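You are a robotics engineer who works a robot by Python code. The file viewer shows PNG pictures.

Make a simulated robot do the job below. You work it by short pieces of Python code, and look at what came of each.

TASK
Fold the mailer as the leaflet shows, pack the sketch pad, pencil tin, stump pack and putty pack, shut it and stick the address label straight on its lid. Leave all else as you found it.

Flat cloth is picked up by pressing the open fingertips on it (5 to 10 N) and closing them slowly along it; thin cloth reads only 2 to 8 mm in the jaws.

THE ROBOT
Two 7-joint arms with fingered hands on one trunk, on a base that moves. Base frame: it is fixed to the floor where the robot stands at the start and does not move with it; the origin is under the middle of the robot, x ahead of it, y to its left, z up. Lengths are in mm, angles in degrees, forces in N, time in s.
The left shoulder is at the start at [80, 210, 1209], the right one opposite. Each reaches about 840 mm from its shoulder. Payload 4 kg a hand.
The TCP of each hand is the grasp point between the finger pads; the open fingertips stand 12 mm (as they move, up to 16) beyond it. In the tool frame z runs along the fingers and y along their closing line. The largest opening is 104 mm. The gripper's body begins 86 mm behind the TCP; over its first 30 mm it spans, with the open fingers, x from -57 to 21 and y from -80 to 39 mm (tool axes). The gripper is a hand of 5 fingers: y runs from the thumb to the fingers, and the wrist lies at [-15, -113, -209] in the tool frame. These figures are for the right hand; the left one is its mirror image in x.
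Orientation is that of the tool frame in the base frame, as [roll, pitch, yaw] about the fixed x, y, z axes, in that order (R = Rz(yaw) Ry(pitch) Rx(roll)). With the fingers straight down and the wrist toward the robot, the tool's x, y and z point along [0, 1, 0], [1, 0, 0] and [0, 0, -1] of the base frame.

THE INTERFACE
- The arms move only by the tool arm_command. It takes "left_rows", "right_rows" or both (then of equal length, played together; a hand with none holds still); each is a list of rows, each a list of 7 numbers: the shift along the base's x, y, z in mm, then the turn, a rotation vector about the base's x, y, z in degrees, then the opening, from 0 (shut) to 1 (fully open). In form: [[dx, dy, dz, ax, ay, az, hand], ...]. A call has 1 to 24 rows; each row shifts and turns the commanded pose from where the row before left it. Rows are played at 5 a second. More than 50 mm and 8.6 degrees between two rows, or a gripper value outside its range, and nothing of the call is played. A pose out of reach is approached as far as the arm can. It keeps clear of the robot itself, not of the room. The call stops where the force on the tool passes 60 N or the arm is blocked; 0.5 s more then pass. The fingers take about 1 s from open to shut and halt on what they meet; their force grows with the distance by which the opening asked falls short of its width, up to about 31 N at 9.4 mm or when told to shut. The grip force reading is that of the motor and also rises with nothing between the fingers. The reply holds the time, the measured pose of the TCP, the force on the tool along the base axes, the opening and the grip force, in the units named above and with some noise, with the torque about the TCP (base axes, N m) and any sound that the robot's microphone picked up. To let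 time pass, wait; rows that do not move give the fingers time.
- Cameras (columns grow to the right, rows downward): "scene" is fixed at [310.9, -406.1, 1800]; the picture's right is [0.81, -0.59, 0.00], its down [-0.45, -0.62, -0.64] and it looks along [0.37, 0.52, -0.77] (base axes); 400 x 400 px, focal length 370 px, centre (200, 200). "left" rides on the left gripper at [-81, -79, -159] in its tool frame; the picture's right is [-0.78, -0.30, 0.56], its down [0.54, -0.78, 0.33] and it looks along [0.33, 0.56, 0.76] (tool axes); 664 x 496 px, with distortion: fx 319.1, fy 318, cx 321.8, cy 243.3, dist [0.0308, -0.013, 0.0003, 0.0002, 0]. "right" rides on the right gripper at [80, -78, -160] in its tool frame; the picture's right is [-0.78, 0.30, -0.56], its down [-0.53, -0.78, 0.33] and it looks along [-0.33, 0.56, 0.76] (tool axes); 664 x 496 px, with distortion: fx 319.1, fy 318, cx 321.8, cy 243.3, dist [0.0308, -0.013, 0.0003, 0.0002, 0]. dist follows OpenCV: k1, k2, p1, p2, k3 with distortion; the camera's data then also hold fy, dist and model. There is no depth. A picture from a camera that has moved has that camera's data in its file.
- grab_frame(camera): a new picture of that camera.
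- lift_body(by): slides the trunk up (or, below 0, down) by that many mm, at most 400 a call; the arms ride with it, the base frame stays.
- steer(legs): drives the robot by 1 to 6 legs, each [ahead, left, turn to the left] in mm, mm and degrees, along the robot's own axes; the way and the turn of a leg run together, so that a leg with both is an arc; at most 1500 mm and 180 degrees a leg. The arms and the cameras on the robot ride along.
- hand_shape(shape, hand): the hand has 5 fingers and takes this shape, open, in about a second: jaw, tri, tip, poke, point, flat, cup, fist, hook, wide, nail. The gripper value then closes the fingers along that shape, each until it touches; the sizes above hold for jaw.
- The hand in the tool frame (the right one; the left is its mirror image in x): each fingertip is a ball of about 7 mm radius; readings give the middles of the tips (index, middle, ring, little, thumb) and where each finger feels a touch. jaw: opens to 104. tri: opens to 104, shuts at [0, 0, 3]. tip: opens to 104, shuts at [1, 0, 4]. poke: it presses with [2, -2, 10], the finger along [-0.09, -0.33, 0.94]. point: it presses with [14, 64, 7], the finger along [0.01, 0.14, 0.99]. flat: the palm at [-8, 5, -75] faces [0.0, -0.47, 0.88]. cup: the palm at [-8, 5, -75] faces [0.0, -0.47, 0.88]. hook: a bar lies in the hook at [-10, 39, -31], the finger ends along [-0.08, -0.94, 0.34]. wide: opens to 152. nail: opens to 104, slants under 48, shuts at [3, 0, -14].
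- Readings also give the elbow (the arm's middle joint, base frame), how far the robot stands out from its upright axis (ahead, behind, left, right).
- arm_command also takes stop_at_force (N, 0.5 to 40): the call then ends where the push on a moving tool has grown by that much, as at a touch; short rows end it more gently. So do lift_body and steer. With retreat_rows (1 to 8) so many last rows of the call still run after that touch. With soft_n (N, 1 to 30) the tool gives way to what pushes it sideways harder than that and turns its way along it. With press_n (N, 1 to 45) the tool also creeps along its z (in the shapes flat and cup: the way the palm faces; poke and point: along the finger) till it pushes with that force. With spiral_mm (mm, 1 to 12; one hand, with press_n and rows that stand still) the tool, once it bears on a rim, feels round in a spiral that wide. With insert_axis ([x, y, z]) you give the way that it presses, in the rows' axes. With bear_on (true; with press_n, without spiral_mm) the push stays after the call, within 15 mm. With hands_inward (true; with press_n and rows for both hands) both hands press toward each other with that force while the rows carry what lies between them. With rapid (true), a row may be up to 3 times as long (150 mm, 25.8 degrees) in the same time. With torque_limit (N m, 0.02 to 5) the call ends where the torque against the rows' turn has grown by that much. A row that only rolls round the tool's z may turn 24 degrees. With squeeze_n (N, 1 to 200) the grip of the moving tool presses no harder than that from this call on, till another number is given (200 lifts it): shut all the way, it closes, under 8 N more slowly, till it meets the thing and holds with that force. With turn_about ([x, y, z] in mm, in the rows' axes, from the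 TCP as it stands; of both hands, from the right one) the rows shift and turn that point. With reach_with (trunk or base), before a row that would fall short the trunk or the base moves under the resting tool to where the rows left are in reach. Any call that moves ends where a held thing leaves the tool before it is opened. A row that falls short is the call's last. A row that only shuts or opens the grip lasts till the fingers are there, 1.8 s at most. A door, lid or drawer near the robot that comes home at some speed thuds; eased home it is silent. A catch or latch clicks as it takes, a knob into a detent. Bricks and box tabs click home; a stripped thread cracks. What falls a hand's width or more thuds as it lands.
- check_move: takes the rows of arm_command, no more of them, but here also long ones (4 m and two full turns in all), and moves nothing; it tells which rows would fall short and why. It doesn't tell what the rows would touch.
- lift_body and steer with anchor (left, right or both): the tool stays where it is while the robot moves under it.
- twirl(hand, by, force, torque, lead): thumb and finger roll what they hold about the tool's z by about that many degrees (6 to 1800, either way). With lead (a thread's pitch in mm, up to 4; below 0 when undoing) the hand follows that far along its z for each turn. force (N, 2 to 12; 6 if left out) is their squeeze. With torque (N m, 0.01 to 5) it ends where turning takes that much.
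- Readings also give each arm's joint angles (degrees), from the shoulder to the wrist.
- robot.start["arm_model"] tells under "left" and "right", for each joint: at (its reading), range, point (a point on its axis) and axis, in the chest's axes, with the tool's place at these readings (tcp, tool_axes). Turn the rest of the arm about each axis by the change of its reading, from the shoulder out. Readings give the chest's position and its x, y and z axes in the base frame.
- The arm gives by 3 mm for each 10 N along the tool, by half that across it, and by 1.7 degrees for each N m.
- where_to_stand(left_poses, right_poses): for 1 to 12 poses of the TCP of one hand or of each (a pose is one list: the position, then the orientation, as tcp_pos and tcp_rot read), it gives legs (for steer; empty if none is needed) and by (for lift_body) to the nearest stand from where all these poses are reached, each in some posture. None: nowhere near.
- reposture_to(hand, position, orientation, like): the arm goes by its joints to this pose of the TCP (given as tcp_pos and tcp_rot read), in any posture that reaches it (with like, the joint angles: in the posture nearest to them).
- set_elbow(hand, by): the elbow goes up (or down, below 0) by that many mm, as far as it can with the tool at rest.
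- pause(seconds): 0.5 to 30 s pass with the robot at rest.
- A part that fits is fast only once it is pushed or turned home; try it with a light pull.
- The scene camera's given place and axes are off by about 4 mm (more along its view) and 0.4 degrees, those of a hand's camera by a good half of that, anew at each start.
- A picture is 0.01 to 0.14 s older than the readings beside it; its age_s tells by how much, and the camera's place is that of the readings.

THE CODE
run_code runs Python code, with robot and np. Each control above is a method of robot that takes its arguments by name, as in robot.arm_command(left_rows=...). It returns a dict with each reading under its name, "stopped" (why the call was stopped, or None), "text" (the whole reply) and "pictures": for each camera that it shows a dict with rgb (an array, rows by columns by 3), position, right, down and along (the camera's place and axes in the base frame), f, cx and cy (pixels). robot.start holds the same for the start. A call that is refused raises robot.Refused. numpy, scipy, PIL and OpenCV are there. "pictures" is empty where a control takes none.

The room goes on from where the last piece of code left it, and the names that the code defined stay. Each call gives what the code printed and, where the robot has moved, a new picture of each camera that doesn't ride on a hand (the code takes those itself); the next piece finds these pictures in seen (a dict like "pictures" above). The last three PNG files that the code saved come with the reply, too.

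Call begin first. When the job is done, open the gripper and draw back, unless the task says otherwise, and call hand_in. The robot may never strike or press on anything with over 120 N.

Request:
begin()

```text
The code runs in /workdir/runs/start0.
clock: 0.0
left_tcp_pos: [554.7, 36.0, 1065.0]
left_tcp_rot: [-179.9, -0.2, 90.0]
left_force: [-0.1, 0.0, 0.4]
left_torque: [-0.02, 0.01, 0.0]
left_gripper_width: 103.6
left_gripper_force: 0.0
left_shape: jaw
left_fingertips: [[-5.7, 57.8, 3.3], [10.6, 59.0, 3.7], [27.4, 60.1, 0.8], [43.3, 57.2, -19.2], [0.4, -59.2, 1.3]]
left_joint angles: [-21.1, 55.0, -3.9, 89.6, -11.9, -109.7, 16.7]
left_elbow: [302.0, 125.7, 1019.1]
right_tcp_pos: [464.4, -366.6, 1011.1]
right_tcp_rot: [-179.9, -0.1, 90.0]
right_force: [0.0, 0.0, 0.5]
right_torque: [-0.03, -0.01, -0.03]
right_gripper_width: 103.5
right_gripper_force: 0.0
right_shape: jaw
right_fingertips: [[6.2, 58.7, 3.1], [-10.8, 59.1, 4.4], [-28.1, 59.0, -0.4], [-43.4, 57.0, -19.1], [-0.2, -58.9, 2.0]]
right_joint angles: [20.3, 39.3, 15.2, 108.4, 11.8, -115.0, -26.8]
right_elbow: [245.4, -263.8, 965.2]
trunk travel left (down, up): [-584.0, 256.0]
robot x, y, heading: [2.0, -0.7, 0.2]
stands out: [631.0, 270.0, 292.0, 430.0]
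chest position: [3.5, -1.7, 1208.8]
chest axes: [[1.0, 0.0, -0.0028], [0.0, 1.0, 0.0009], [0.0028, -0.0009, 1.0]]
at 0 s; pictures: scene
```

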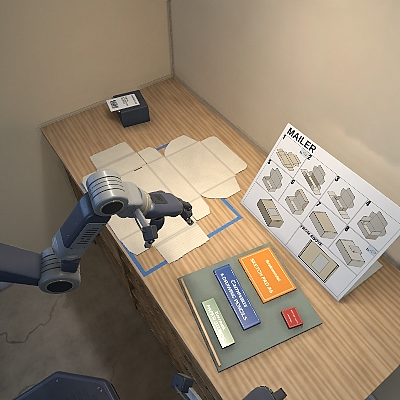

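```python
from PIL import Image
import cv2
print(robot.start.keys())
print(robot.start['arm_model'])
def save(p,name,scale=1):
    im=Image.fromarray(p['rgb'])
    if scale!=1: im=im.resize((int(im.width*scale),int(im.height*scale)),Image.LANCZOS)
    im.save(name)
s=robot.grab_frame(camera='scene')['pictures']['scene']
save(s,'s.png',3)
l=robot.grab_frame(camera='left')['pictures']['left']
r=robot.grab_frame(camera='right')['pictures']['right']
save(l,'l.png',1.5);save(r,'r.png',1.5)
print({k:v for k,v in l.items() if k!='rgb'})
```

```text
dict_keys(['stopped', 'text', 'clock', 'left_tcp_pos', 'left_tcp_rot', 'left_force', 'left_torque', 'left_gripper_width', 'left_gripper_force', 'left_shape', 'left_fingertips', 'left_joint angles', 'left_elbow', 'right_tcp_pos', 'right_tcp_rot', 'right_force', 'right_torque', 'right_gripper_width', 'right_gripper_force', 'right_shape', 'right_fingertips', 'right_joint angles', 'right_elbow', 'trunk travel left (down, up)', 'robot x, y, heading', 'stands out', 'chest position', 'chest axes', 'pictures', 'arm_model'])
{'left': {'at': [-21.08, 54.97, -3.87, 89.61, -11.9, -109.74, 16.74], 'range': [[-107.0, 107.0], [-66.0, 124.0], [-147.0, 147.0], [2.0, 147.0], [-164.0, 164.0], [-115.0, 115.0], [-172.0, 172.0]], 'point': [[76.5, 211.2, 70.1], [76.7, 211.1, 0.1], [145.6, 184.6, -51.3], [296.2, 128.0, -187.7], [330.2, 107.9, -98.0], [434.9, 52.8, 68.2], [477.2, 52.7, 12.5]], 'axis': [[-0.0028, 0.0009, 1.0], [-0.3596, -0.9331, -0.0001], [-0.7656, 0.295, 0.5716], [-0.3948, -0.9171, -0.0555], [-0.513, 0.2702, -0.8147], [-0.2291, -0.9578, -0.1734], [-0.6054, 0.0007, 0.7959]], 'slides': [False, False, False, False, False, False, False], 'tcp': [549.3, 37.6, -140.5], 'tool_axes': [[-0.0001, 1.0, -0.001], [1.0, 0.0001, 0.0045], [0.0045, -0.001,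 -1.0]]}, 'right': {'at': [20.33, 39.28, 15.18, 108.42, 11.78, -114.97, -26.81], 'range': [[-107.0, 107.0], [-66.0, 124.0], [-147.0, 147.0], [2.0, 147.0], [-164.0, 164.0], [-115.0, 115.0], [-172.0, 172.0]], 'point': [[76.5, -208.8, 70.5], [76.7, -208.9, 0.5], [130.3, -228.8, -69.0], [243.2, -265.0, -243.4], [265.4, -296.9, -153.4], [344.6, -380.3, 15.1], [387.0, -380.3, -40.6]], 'axis': [[0.0028, -0.0009, -1.0], [-0.3475, -0.9377, -0.0001], [0.5958, -0.2207, -0.7722], [-0.525, -0.8347, -0.1665], [0.3883, -0.409, 0.8258], [-0.3593, -0.8924, -0.273], [0.6053, -0.0001, -0.796]], 'slides': [False, False, False, False, False, False, False], 'tcp': [459.0, -365.4, -193.6], 'tool_axes': [[0.0003, 1.0, 0.0001], [1.0, -0.0003, 0.0044], [0.0044, 0.0001, -1.0]]}}
{'position': array([ 476.5,  -45.9, 1223.7]), 'right': array([-0.2975, -0.7754, -0.557 ]), 'down': array([-0.7769,  0.5358, -0.3309]), 'along': array([ 0.5549,  0.3342, -0.7618]), 'f': 319.1, 'cx': 321.8, 'cy': 243.3, 'fy': 318.0, 'dist': array([ 0.0308, -0.013 ,  0.0003,  0.0002,  0.    ]), 'model': 'radial', 'age_s': 0.05}
at 0 s; pictures: s.png, l.png, r.png
```

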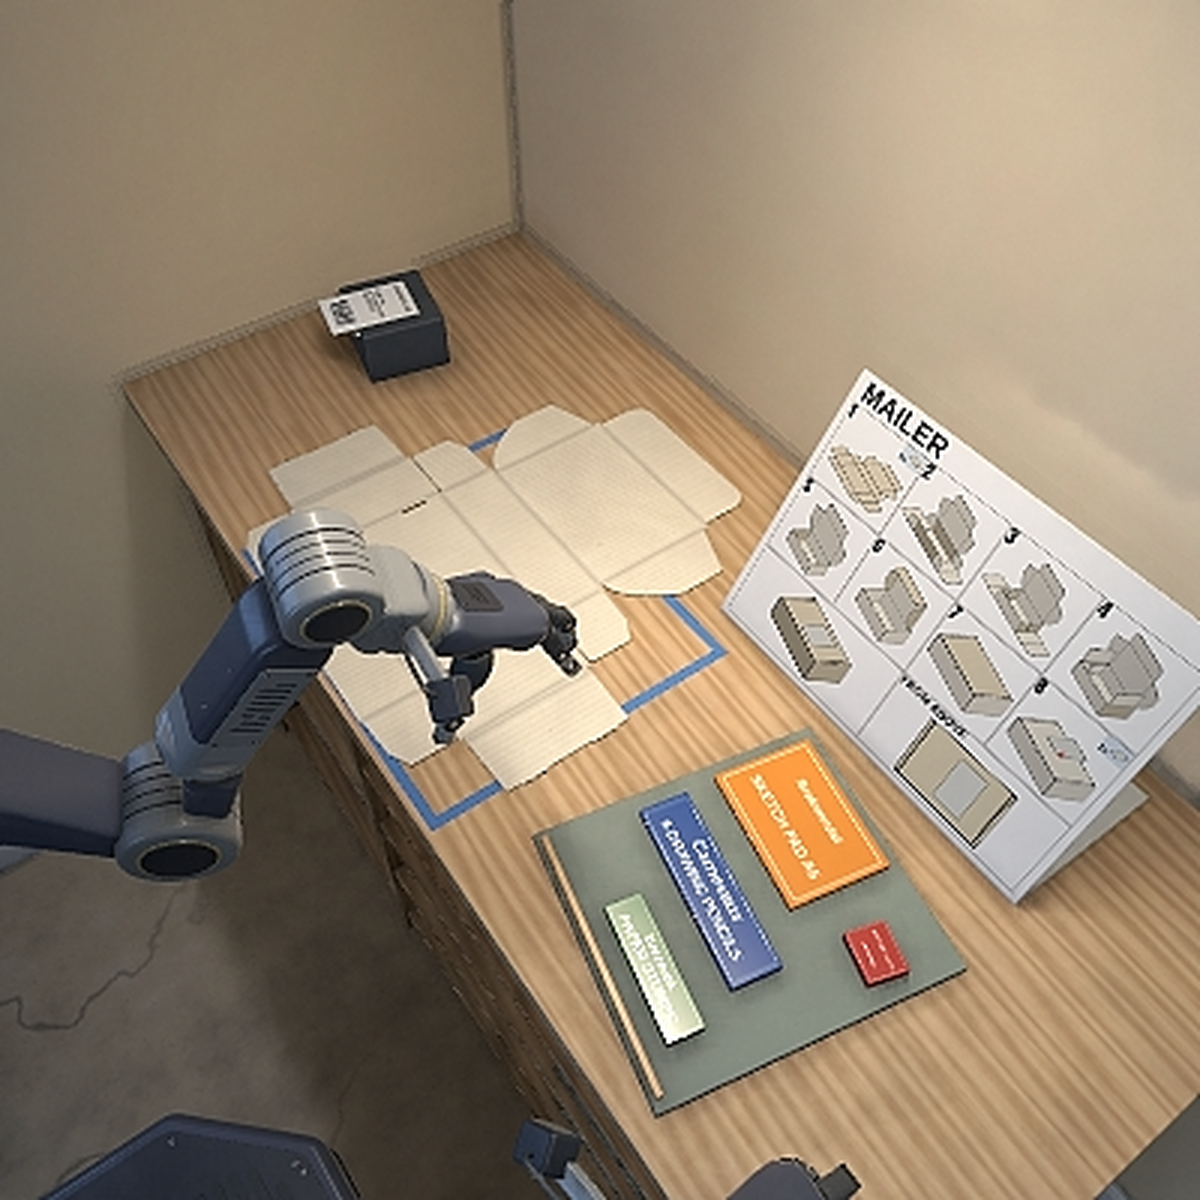

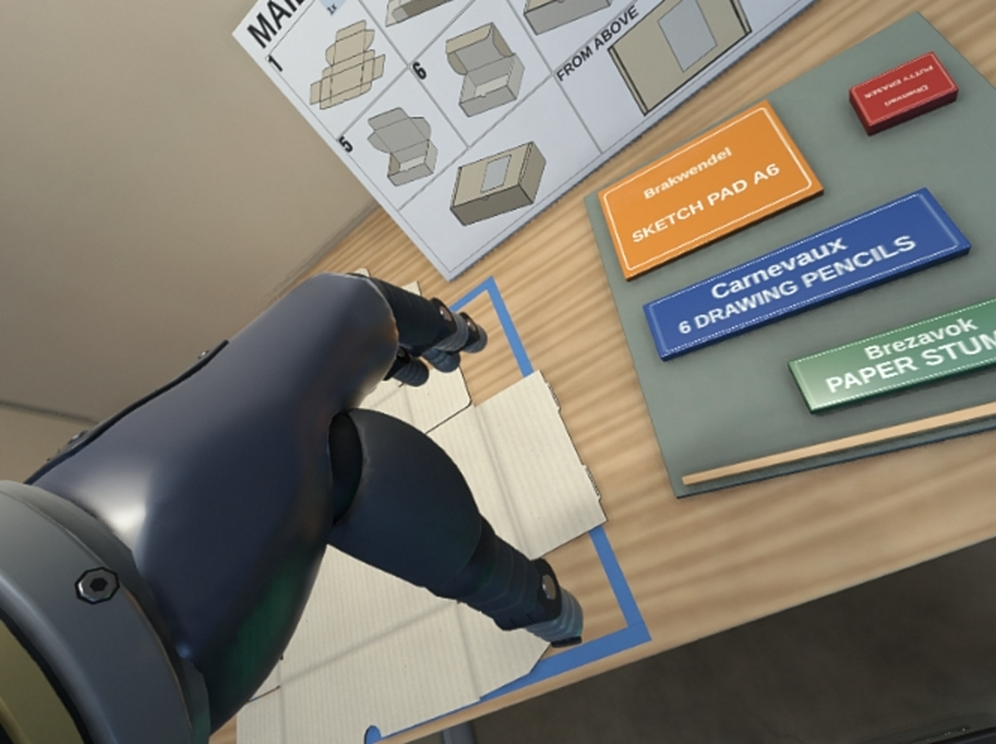

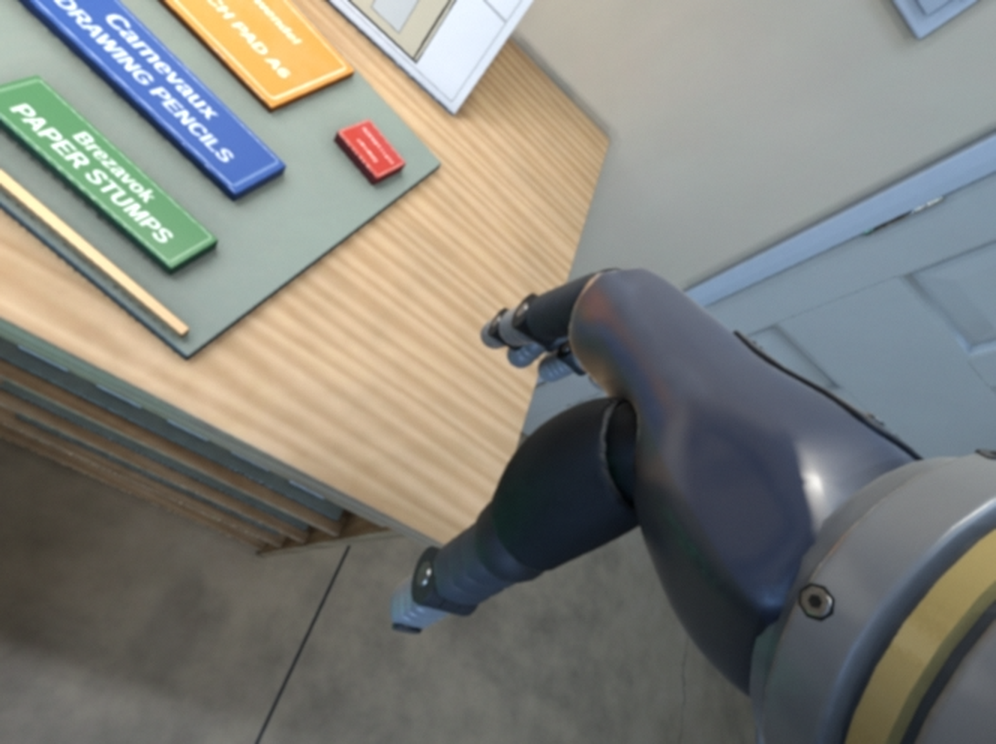

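```python
from scipy.spatial.transform import Rotation as Rot
np.set_printoptions(precision=1,suppress=True,linewidth=150)
def ray(p,u,v):
    if 'dist' in p and p['dist'] is not None:
        K=np.array([[p['f'],0,p['cx']],[0,p.get('fy',p['f']),p['cy']],[0,0,1]])
        x,y=cv2.undistortPoints(np.array([[[u,v]]],float),K,np.array(p['dist'],float))[0,0]
    else:
        x,y=(u-p['cx'])/p['f'],(v-p['cy'])/p['f']
    d=np.array(p['right'])*x+np.array(p['down'])*y+np.array(p['along'])
    return np.array(p['position'],float),d/np.linalg.norm(d)
def onz(p,u,v,z):
    o,d=ray(p,u,v); return o+d*(z-o[2])/d[2]
def proj(p,P):
    P=np.atleast_2d(np.array(P,float))-np.array(p['position'])
    c=np.stack([P@np.array(p['right']),P@np.array(p['down']),P@np.array(p['along'])],1)
    x=c[:,0]/c[:,2];y=c[:,1]/c[:,2]
    if 'dist' in p and p['dist'] is not None:
        k1,k2,p1,p2,k3=p['dist'];r2=x*x+y*y
        r2=np.minimum(r2,2.5)
        k=1+k1*r2+k2*r2*r2
        x,y=x*k+2*p1*x*y+p2*(r2+2*x*x),y*k+p1*(r2+2*y*y)+2*p2*x*y
    out=np.stack([x*p['f']+p['cx'],y*p.get('fy',p['f'])+p['cy']],1)
    out[c[:,2]<=1]=-1e4
    return out
def tri(obs):
    A=np.zeros((3,3));b=np.zeros(3);R=[]
    for p,u,v in obs:
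        o,d=ray(p,u,v);M=np.eye(3)-np.outer(d,d);A+=M;b+=M@o;R.append((M,o))
    X=np.linalg.solve(A,b)
    return X,[round(float(np.linalg.norm(M@(X-o))),1) for M,o in R]
print(tri([(s,657/3,1113/3),(r,187/1.5,358/1.5)]))
print(tri([(s,967/3,969/3),(r,440/1.5,166/1.5),(l,919/1.5,12/1.5)]))
print(tri([(s,533/3,836/3),(l,677/1.5,497/1.5)]))
print(tri([(s,433/3,828/3),(l,651/1.5,640/1.5)]))
print(tri([(s,726/3,655/3),(l,492/1.5,276/1.5)]))
print(tri([(s,1018/3,903/3),(r,455/1.5,113/1.5)]))
print(tri([(s,723/3,609/3),(l,449/1.5,281/1.5)]))
print(tri([(s,866/3,369/3),(l,232/1.5,35/1.5)]))
print(robot.start['text'])
```

```text
(array([ 482.9, -244.7,  906.7]), [5.4, 5.4])
(array([ 770.8, -301.9,  872.5]), [6.2, 4.8, 2.1])
(array([536.8,   2.4, 917.8]), [2.5, 2.5])
(array([473.8,  60.7, 908.5]), [6.8, 6.8])
(array([811. ,  64. , 887.5]), [6.8, 6.8])
(array([ 861.7, -285.6,  861.8]), [4.7, 4.7])
(array([852.7, 115.3, 879.2]), [8.1, 8.1])
(array([1012.9,  122. , 1120.3]), [8.9, 8.9])
clock: 0.0
left_tcp_pos: [554.7, 36.0, 1065.0]
left_tcp_rot: [-179.9, -0.2, 90.0]
left_force: [-0.1, 0.0, 0.4]
left_torque: [-0.02, 0.01, 0.0]
left_gripper_width: 103.6
left_gripper_force: 0.0
left_shape: jaw
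left_fingertips: [[-5.7, 57.8, 3.3], [10.6, 59.0, 3.7], [27.4, 60.1, 0.8], [43.3, 57.2, -19.2], [0.4, -59.2, 1.3]]
left_joint angles: [-21.1, 55.0, -3.9, 89.6, -11.9, -109.7, 16.7]
left_elbow: [302.0, 125.7, 1019.1]
right_tcp_pos: [464.4, -366.6, 1011.1]
right_tcp_rot: [-179.9, -0.1, 90.0]
right_force: [0.0, 0.0, 0.5]
right_torque: [-0.03, -0.01, -0.03]
right_gripper_width: 103.5
right_gripper_force: 0.0
right_shape: jaw
right_fingertips: [[6.2, 58.7, 3.1], [-10.8, 59.1, 4.4], [-28.1, 59.0, -0.4], [-43.4, 57.0, -19.1], [-0.2, -58.9, 2.0]]
right_joint angles: [20.3, 39.3, 15.2, 108.4, 11.8, -115.0, -26.8]
right_elbow: [245.4, -263.8, 965.2]
trunk travel left (down, up): [-584.0, 256.0]
robot x, y, heading: [2.0, -0.7, 0.2]
stands out: [631.0, 270.0, 292.0, 430.0]
chest position: [3.5, -1.7, 1208.8]
chest axes: [[1.0, 0.0, -0.0028], [0.0, 1.0, 0.0009], [0.0028, -0.0009, 1.0]]
at 0 s; pictures: none, as the robot has not moved
```

```python
st=dict(robot.start)
grip={'left':1.0,'right':1.0}
def upd(r):
    global st
    st.update({k:v for k,v in r.items() if k!='pictures'}); return r
def RM(rpy): return Rot.from_euler('xyz',rpy,degrees=True).as_matrix()
def rpy(R): return Rot.from_matrix(R).as_euler('xyz',degrees=True)
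def pose(h): return np.array(st[h+'_tcp_pos'],float),RM(st[h+'_tcp_rot'])
R0=RM([180,0,90])
def rx(a): return Rot.from_euler('x',a,degrees=True).as_matrix()
def ry(a): return Rot.from_euler('y',a,degrees=True).as_matrix()
def rz(a): return Rot.from_euler('z',a,degrees=True).as_matrix()
def seg(p0,Ra,p1,Rb,g,step=40,ang=8,n=None):
    dp=np.array(p1,float)-p0; rv=Rot.from_matrix(Rb@Ra.T).as_rotvec(degrees=True)
    if n is None: n=max(1,int(np.ceil(np.linalg.norm(dp)/step)),int(np.ceil(np.linalg.norm(rv)/ang)))
    return [list(map(float,list(dp/n)+list(rv/n)+[g])) for i in range(n)]
def brief(r,hs=('left','right')):
    for h in hs:
        print(h[0].upper(),'p',np.array(r[h+'_tcp_pos']),'rot',np.array(r[h+'_tcp_rot']),'F',np.array(r[h+'_force']),'w',r[h+'_gripper_width'],'gf',r[h+'_gripper_force'])
    ex=[ln for ln in r['text'].split('\n') if not ln.startswith(('left_','right_','clock','trunk travel','robot x','stands out','chest'))]
    print('  stopped:',r['stopped'],'|',' / '.join(ex))
def play(h,rows,quiet=False,**kw):
    r=None
    for i in range(0,len(rows),24):
        r=upd(robot.arm_command(**{h+'_rows':rows[i:i+24]},**kw))
        if r['stopped']: break
    grip[h]=rows[-1][6]
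    if not quiet or r['stopped']: brief(r,[h])
    return r
def goto(h,p=None,R=None,g=None,step=40,ang=8,quiet=False,**kw):
    p0,Ra=pose(h)
    if p is None:p=p0
    if R is None:R=Ra
    if g is None:g=grip[h]
    return play(h,seg(p0,Ra,p,R,g,step,ang),quiet=quiet,**kw)
def chk(h,p,R):
    p0,Ra=pose(h)
    r=robot.check_move(**{h+'_rows':seg(p0,Ra,p,R,grip[h],n=6)})
    print(r['text'][:700]); return r
CAM={'left':(np.array([-81,-79,-159.]),np.array([[-0.78,-0.30,0.56],[0.54,-0.78,0.33],[0.33,0.56,0.76]])),
     'right':(np.array([80,-78,-160.]),np.array([[-0.78,0.30,-0.56],[-0.53,-0.78,0.33],[-0.33,0.56,0.76]]))}
for h,pic in (('left',l),('right',r)):
    p,R=pose(h)
    CAM[h]=(R.T@(pic['position']-p),np.array([R.T@pic[k] for k in('right','down','along')]))
    print(np.round(CAM[h][0],2),np.round(CAM[h][1],3).tolist())
def grab(c,name=None,scale=1.5):
    rr=robot.grab_frame(camera=c); upd(rr); p=rr['pictures'][c]
    if c!='scene': p['tool']=pose(c)
    if name: save(p,name,scale)
    return p
print(s['position'],s['right'].tolist(),s['down'].tolist(),s['along'].tolist())
print(robot.grab_frame(camera='left')['text'])
# candidate
R=ry(-30)@R0
cam=np.array([620,0,1230.]); p=cam-R@CAM['left'][0]
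print(p,R@CAM['left'][1][2]); chk('left',p,R)
```

```text
[ -81.3  -78.5 -158.8] [[-0.777, -0.297, 0.555], [0.535, -0.776, 0.334], [0.332, 0.556, 0.762]]
[  80.5  -76.3 -159.6] [[-0.777, 0.296, -0.556], [-0.534, -0.777, 0.333], [-0.334, 0.556, 0.761]]
[ 310.9 -406.1 1800. ] [0.8099, -0.5866, 0.0] [-0.4518, -0.6238, -0.6378] [0.3741, 0.5166, -0.7702]
taken
[ 767.4   81.3 1131.7] [ 0.9  0.3 -0.4]
every row is in reach
left fingertips at the last pose, as now bent (base frame): [[818.0, 76.0, 1159.0], [819.0, 93.0, 1158.0], [818.0, 110.0, 1162.0], [806.0, 125.0, 1177.0], [716.0, 82.0, 1101.0]]
at 0 s; pictures: scene
```

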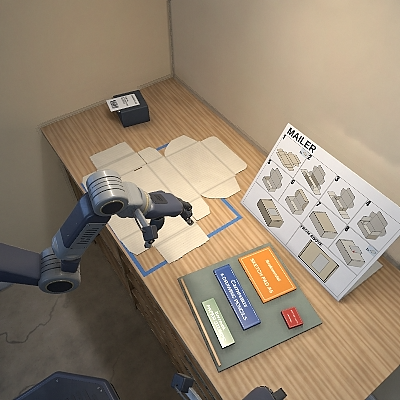

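```python
R=ry(-15)@R0
cam=np.array([680,-20,1190.]); p=cam-R@CAM['left'][0]
print(p)
goto('left',p,R,g=0.3)
l1=grab('left','l.png',2)
```

```text
[ 796.9   61.3 1056.9]
L p [ 798.1   61.9 1055.6] rot [165.1   0.2  90.1] F [-1.1  0.  -0.4] w 29.4 gf 0.1
  stopped: None | left joints allow a turn about the tool's z of: [40.0, -30.0]
at 2 s; pictures: scene, l.png
```

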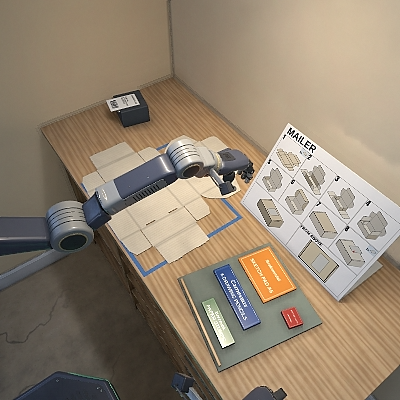

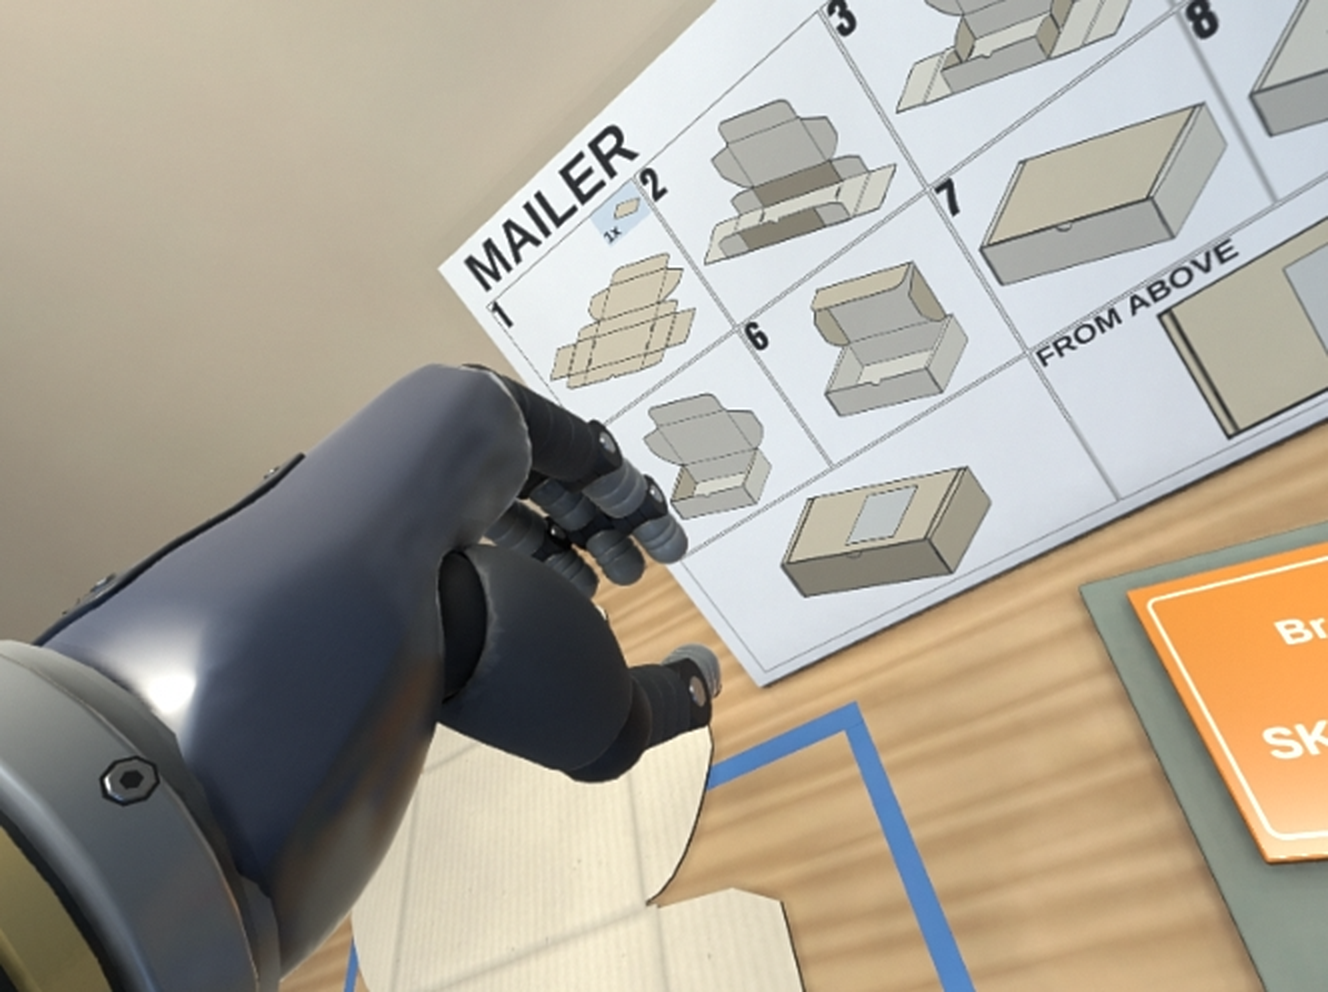

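```python
def warp(p,O,U,V,w,h,res=1.0):
    # O top-left 3D, U right unit, V down unit, res px/mm
    uu,vv=np.meshgrid(np.arange(int(w*res))/res,np.arange(int(h*res))/res)
    P=np.array(O)+uu.reshape(-1,1)*np.array(U)+vv.reshape(-1,1)*np.array(V)
    q=proj(p,P).astype(np.float32)
    return cv2.remap(np.ascontiguousarray(p['rgb']),q[:,0].reshape(uu.shape),q[:,1].reshape(uu.shape),cv2.INTER_CUBIC)
R=rz(-15)@ry(-28)@R0
cam=np.array([720,-60,1170.]); p=cam-R@CAM['left'][0]
print(p)
goto('left',p,R)
l2=grab('left','l.png',2)
print(tri([(l1,439/2,267/2),(l,232/1.5,35/1.5)]),tri([(l1,762/2,687/2),(l,449/1.5,281/1.5)]),tri([(l1,857/2,703/2),(l,492/1.5,276/1.5)]))
```

```text
[ 880.   -18.7 1066.6]
L p [ 844.2   13.  1063.1] rot [157.4   0.4  81.2] F [-0.7  0.2  1.1] w 31.3 gf 0.1
  stopped: None | left hand out of reach, approached as far as the arm can: row 2 (row 2: joint 4 at its end (1 is at the shoulder); short by 12.0 mm and 2.0 degrees) / left joints allow a turn about the tool's z of: [0.0, -10.0]
(array([1049.6,  124.9, 1108.3]), [0.2, 0.2]) (array([872.6, 117. , 854. ]), [0.9, 0.9]) (array([842. ,  68.7, 849.1]), [0.9, 0.9])
at 3 s; pictures: scene, l.png
```

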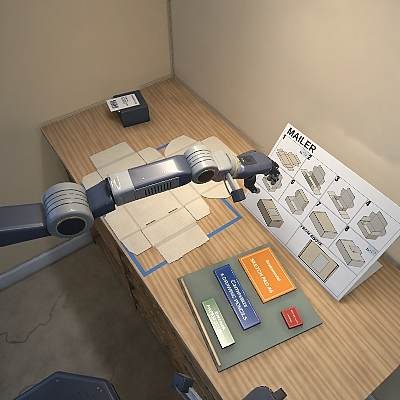

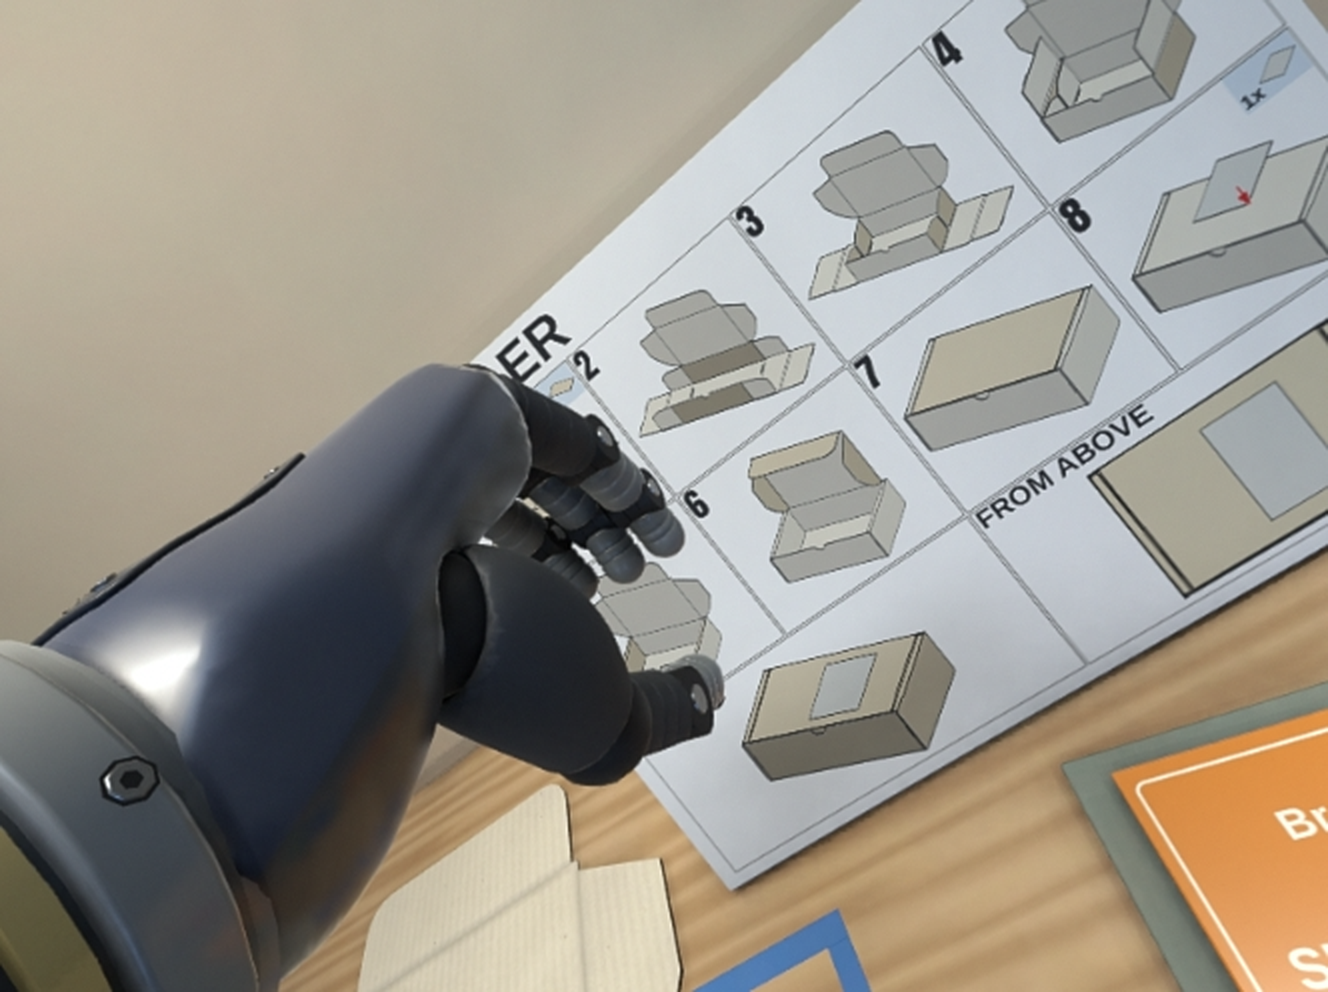

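```python
BR=onz(r,455/1.5,113/1.5,854); print(BR, onz(s,1018/3,903/3,854))
TL=np.array([1049.6,124.9,1108.3]);BL=np.array([872.6,117,854])
U=BR-BL;U/=np.linalg.norm(U);V=BL-TL;V/=np.linalg.norm(V)
a=warp(l1,TL,U,V,440,310,3.2);b=warp(l2,TL,U,V,440,310,3.2)
Image.fromarray(a).save('a.png');Image.fromarray(b).save('b.png')
```

```text
[ 871.2 -290.3  854. ] [ 867.6 -279.9  854. ]
at 3 s; pictures: a.png, b.png
```

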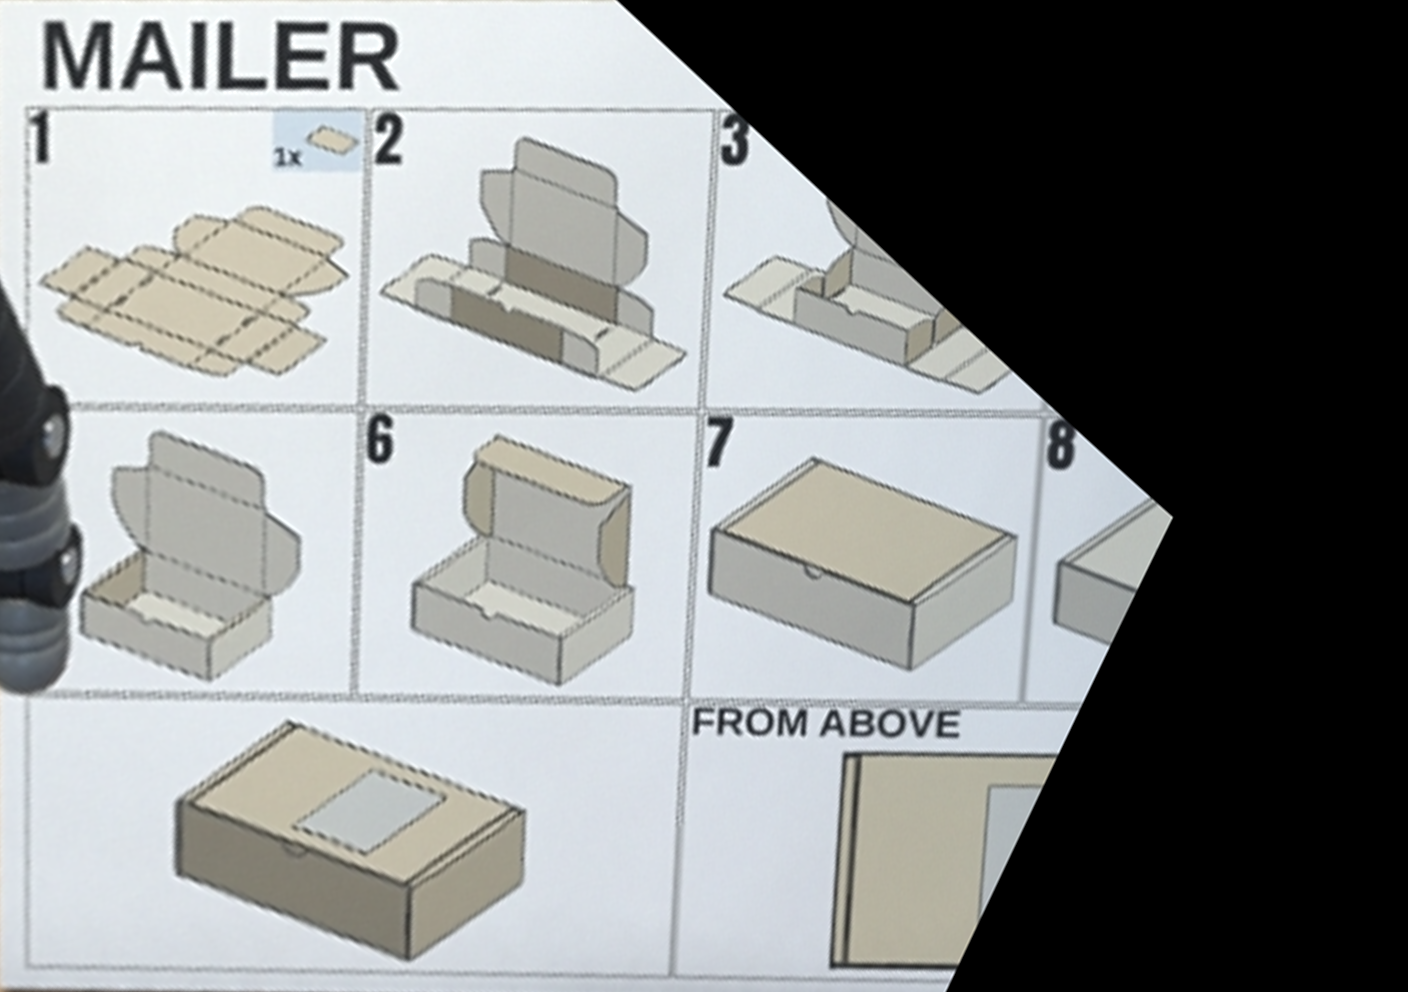

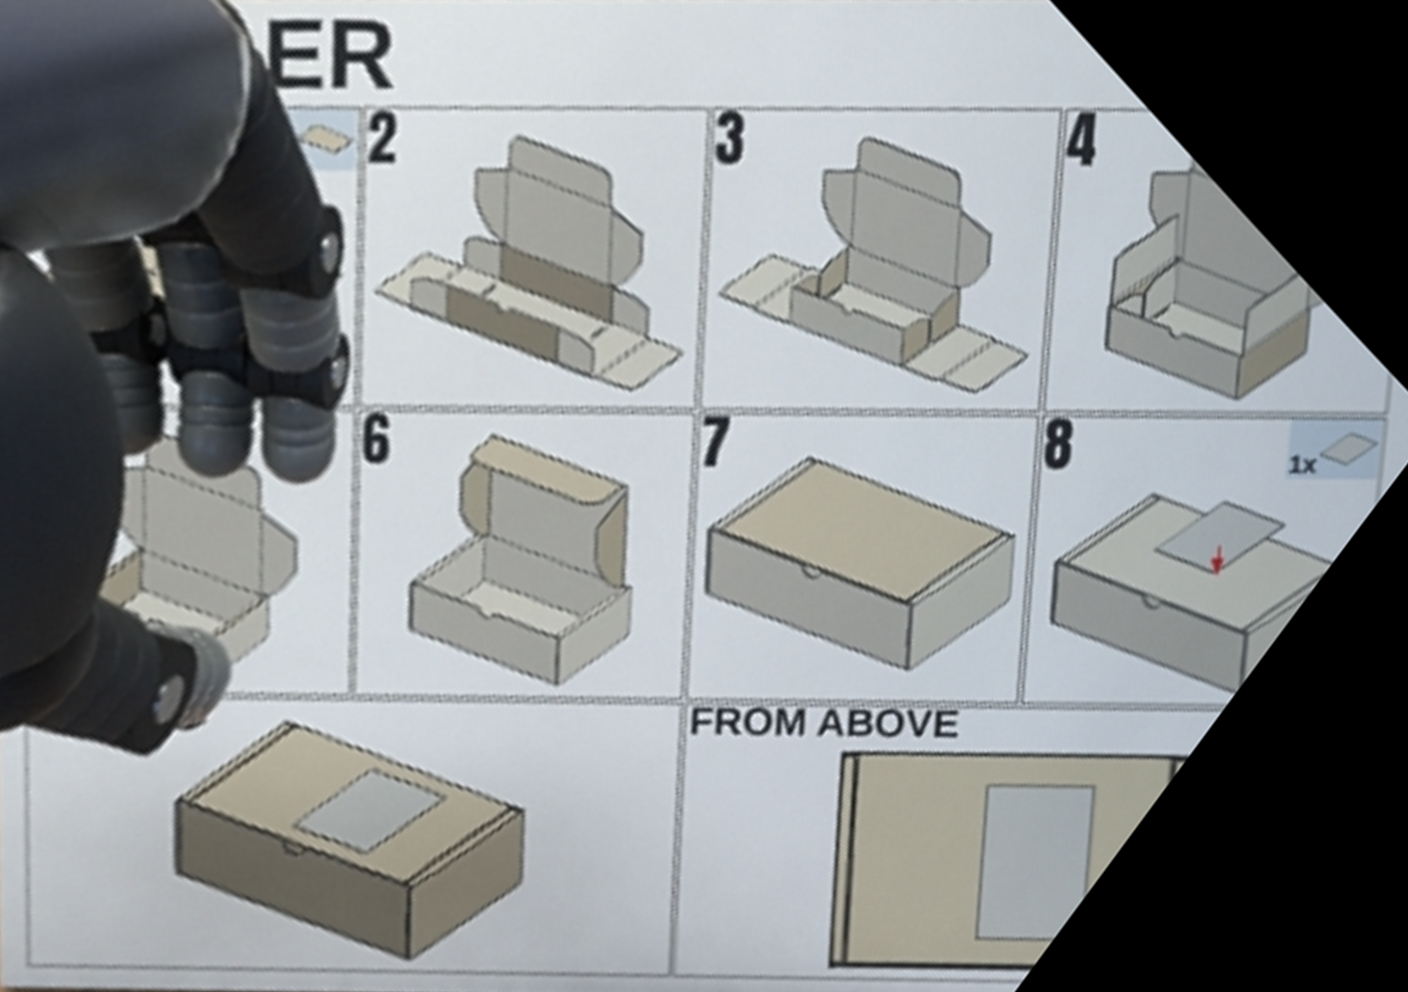

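```python
ZT=850.
def top(p,x0,x1,y0,y1,z=None,res=2.0,grid=50):
    # picture: up = +x, left = +y
    if z is None: z=ZT
    im=warp(p,[x1,y1,z],[0,-1,0],[-1,0,0],y1-y0,x1-x0,res).copy()
    if grid:
        for x in range(int(np.ceil(x0/grid))*grid,int(x1)+1,grid):
            v=int((x1-x)*res); cv2.line(im,(0,v),(12,v),(255,0,0),1); cv2.putText(im,str(x),(14,v+4),0,0.4,(255,0,0),1)
            for y in range(int(np.ceil(y0/grid))*grid,int(y1)+1,grid):
                cv2.drawMarker(im,(int((y1-y)*res),v),(255,0,0),cv2.MARKER_CROSS,5,1)
        for y in range(int(np.ceil(y0/grid))*grid,int(y1)+1,grid):
            u=int((y1-y)*res); cv2.line(im,(u,0),(u,12),(255,0,0),1); cv2.putText(im,str(y),(u-12,24),0,0.4,(255,0,0),1)
    return im
def sv(im,name): Image.fromarray(im).save(name)
goto('left',[600,250,1120],R0)
r_=upd(robot.lift_body(by=120)); brief(r_)
l3=grab('left','l.png',2)
s=grab('scene')
sv(top(s,400,1150,-450,900,res=1.0),'a.png')
```

```text
L p [ 597.6  250.7 1119.4] rot [179.5   0.3  89.9] F [ 0.4 -0.1 -0.6] w 31.3 gf 0.0
  stopped: None | left joints allow a turn about the tool's z of: [100.0, -110.0]
L p [ 598.4  251.2 1238.8] rot [179.6   0.   90. ] F [ 0.   0.2 -0.5] w 31.3 gf 0.0
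R p [ 465.  -366.2 1131.7] rot [-179.9   -0.1   90. ] F [ 0.1 -0.3  0.3] w 103.5 gf 0.0
  stopped: None |
at 7 s; pictures: scene, l.png, a.png
```

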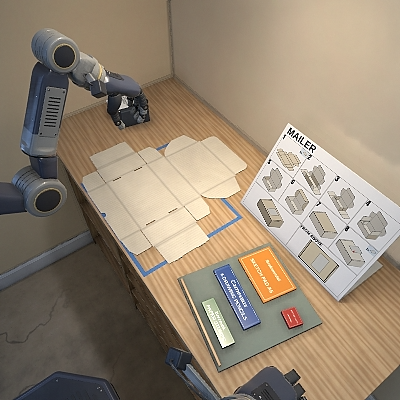

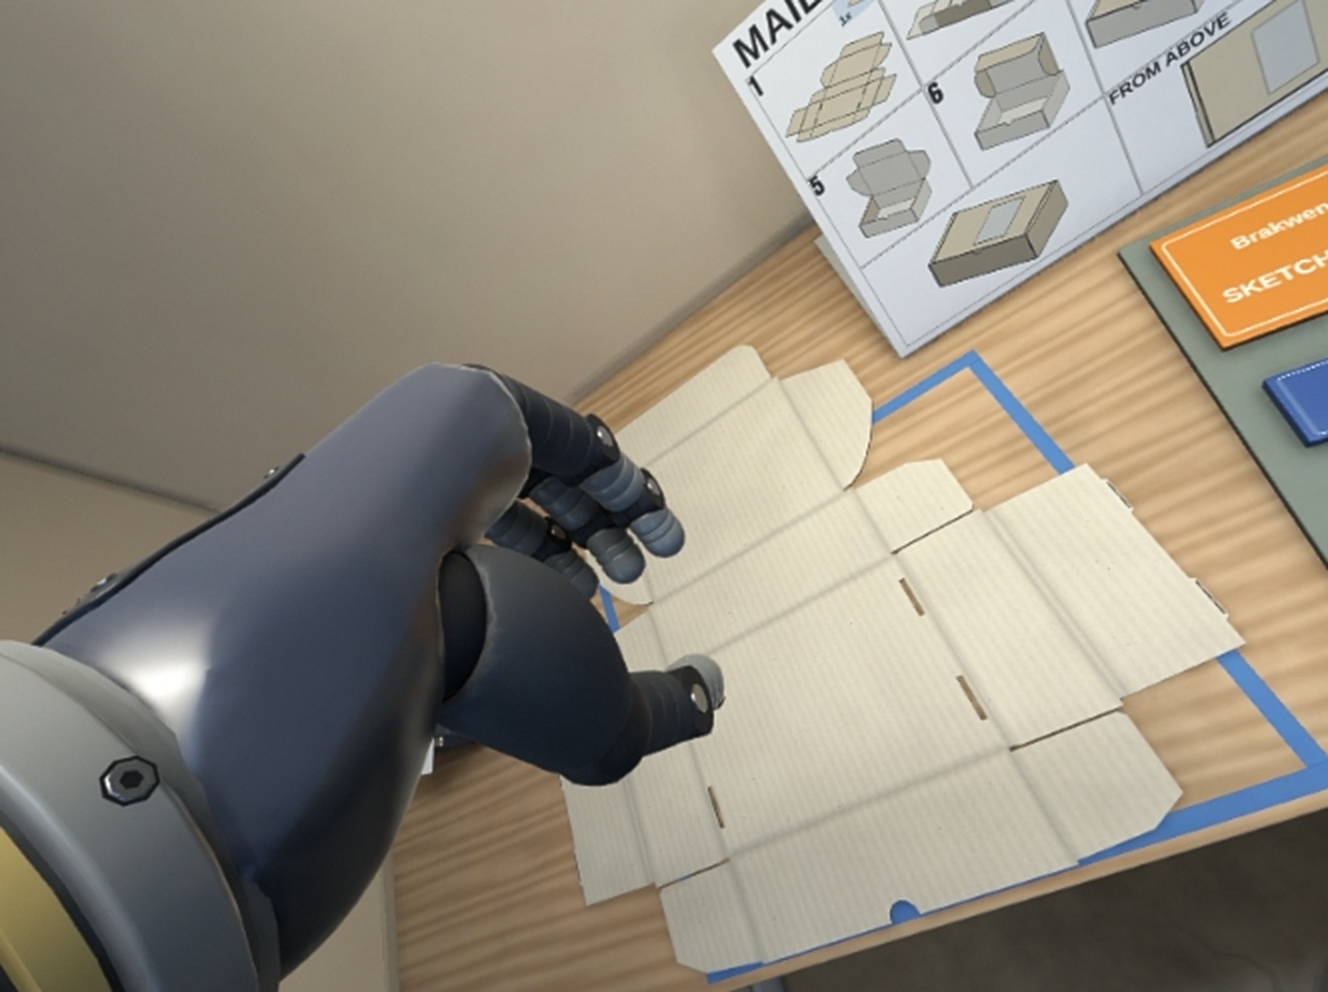

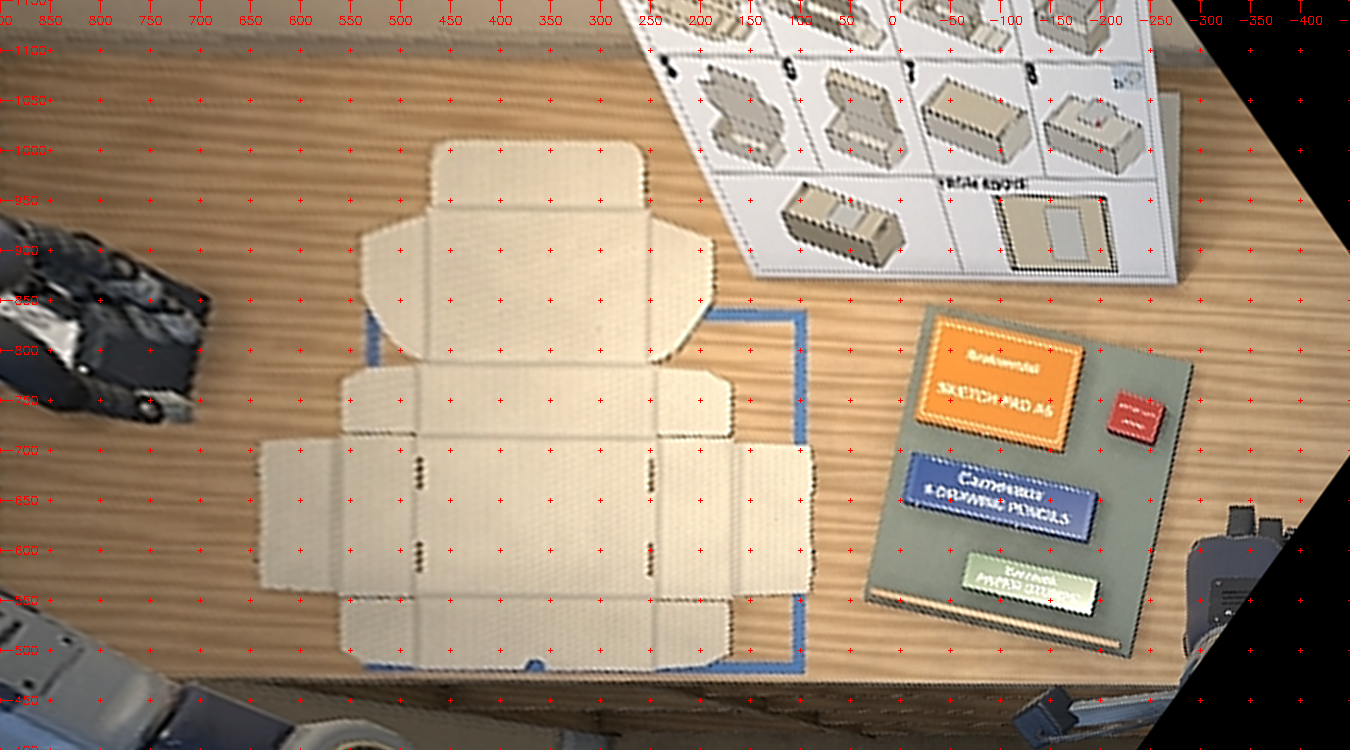

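```python
for z in (150,250,350):
    print(z,onz(s,175/3,1115/3,z),onz(s,325/3,1140/3,z))
goto('right',[450,-230,1130],R0,g=0.3)
r2=grab('right','r.png',1.5)
print(st['stands out'])
```

```text
150 [ 86.5 293.5 150. ] [241.  141.8 150. ]
250 [100.1 251.1 250. ] [245.2 108.6 250. ]
350 [113.7 208.7 350. ] [249.4  75.4 350. ]
R p [ 449.  -231.4 1133.3] rot [-179.9   -0.1   90. ] F [ 0.   0.  -0.4] w 32.5 gf 0.0
  stopped: None | right joints allow a turn about the tool's z of: [120.0, -210.0]
[658.0, 270.0, 314.0, 338.0]
at 9 s; pictures: scene, r.png
```

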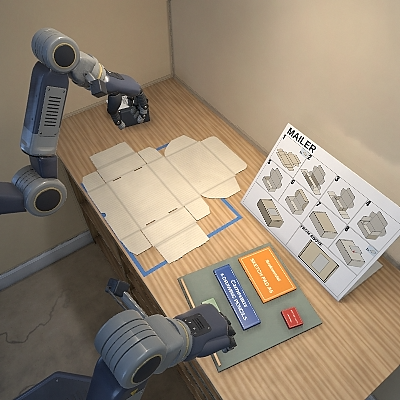

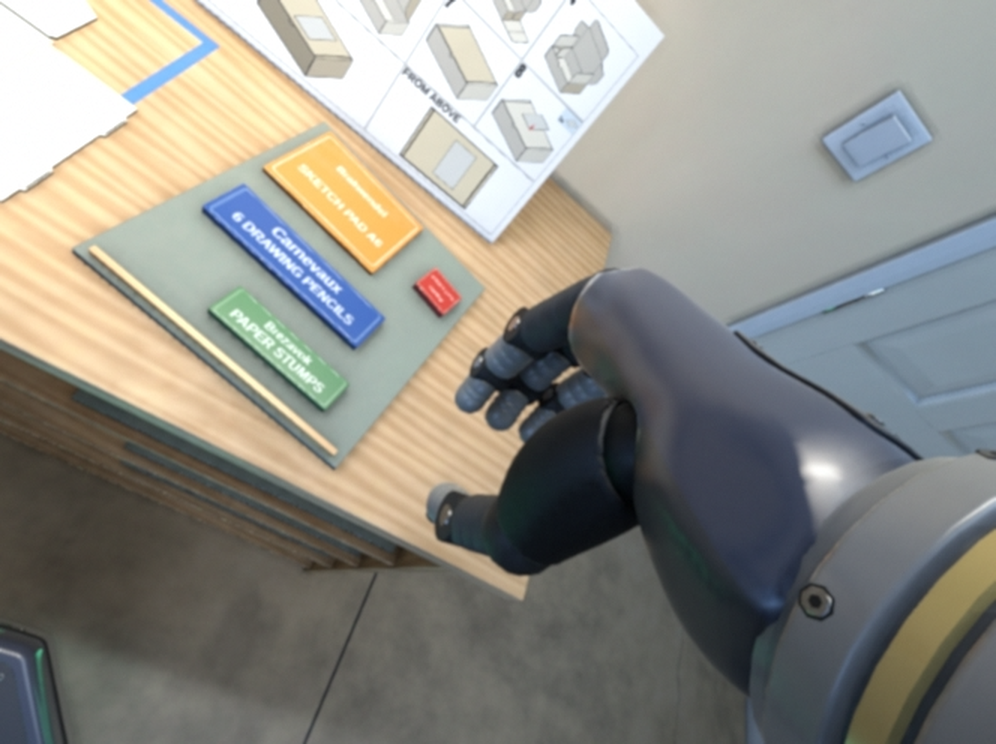

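```python
goto('left',[520,200,1200],R0)
r_=upd(robot.steer(legs=[[70,340,0]])); brief(r_); print(st['robot x, y, heading'],st['chest position'])
l4=grab('left','l.png',1.5)
r4=grab('right','r.png',1.5)
```

```text
L p [ 518.9  200.5 1200.5] rot [-180.    0.   90.] F [ 0.5 -0.3 -0.5] w 31.3 gf 0.1
  stopped: None | left joints allow a turn about the tool's z of: [110.0, -140.0]
L p [ 591.2  534.3 1199.7] rot [-179.8    0.1   89.7] F [-0.5  0.2 -0.2] w 31.3 gf 0.0
R p [ 518.3  101.7 1132.5] rot [-179.9   -0.1   89.6] F [ 0.3 -0.1 -0.4] w 32.5 gf 0.0
  stopped: None | 
[69.9, 337.1, -0.4] [74.9, 335.5, 1328.8]
at 13 s; pictures: scene, l.png, r.png
```

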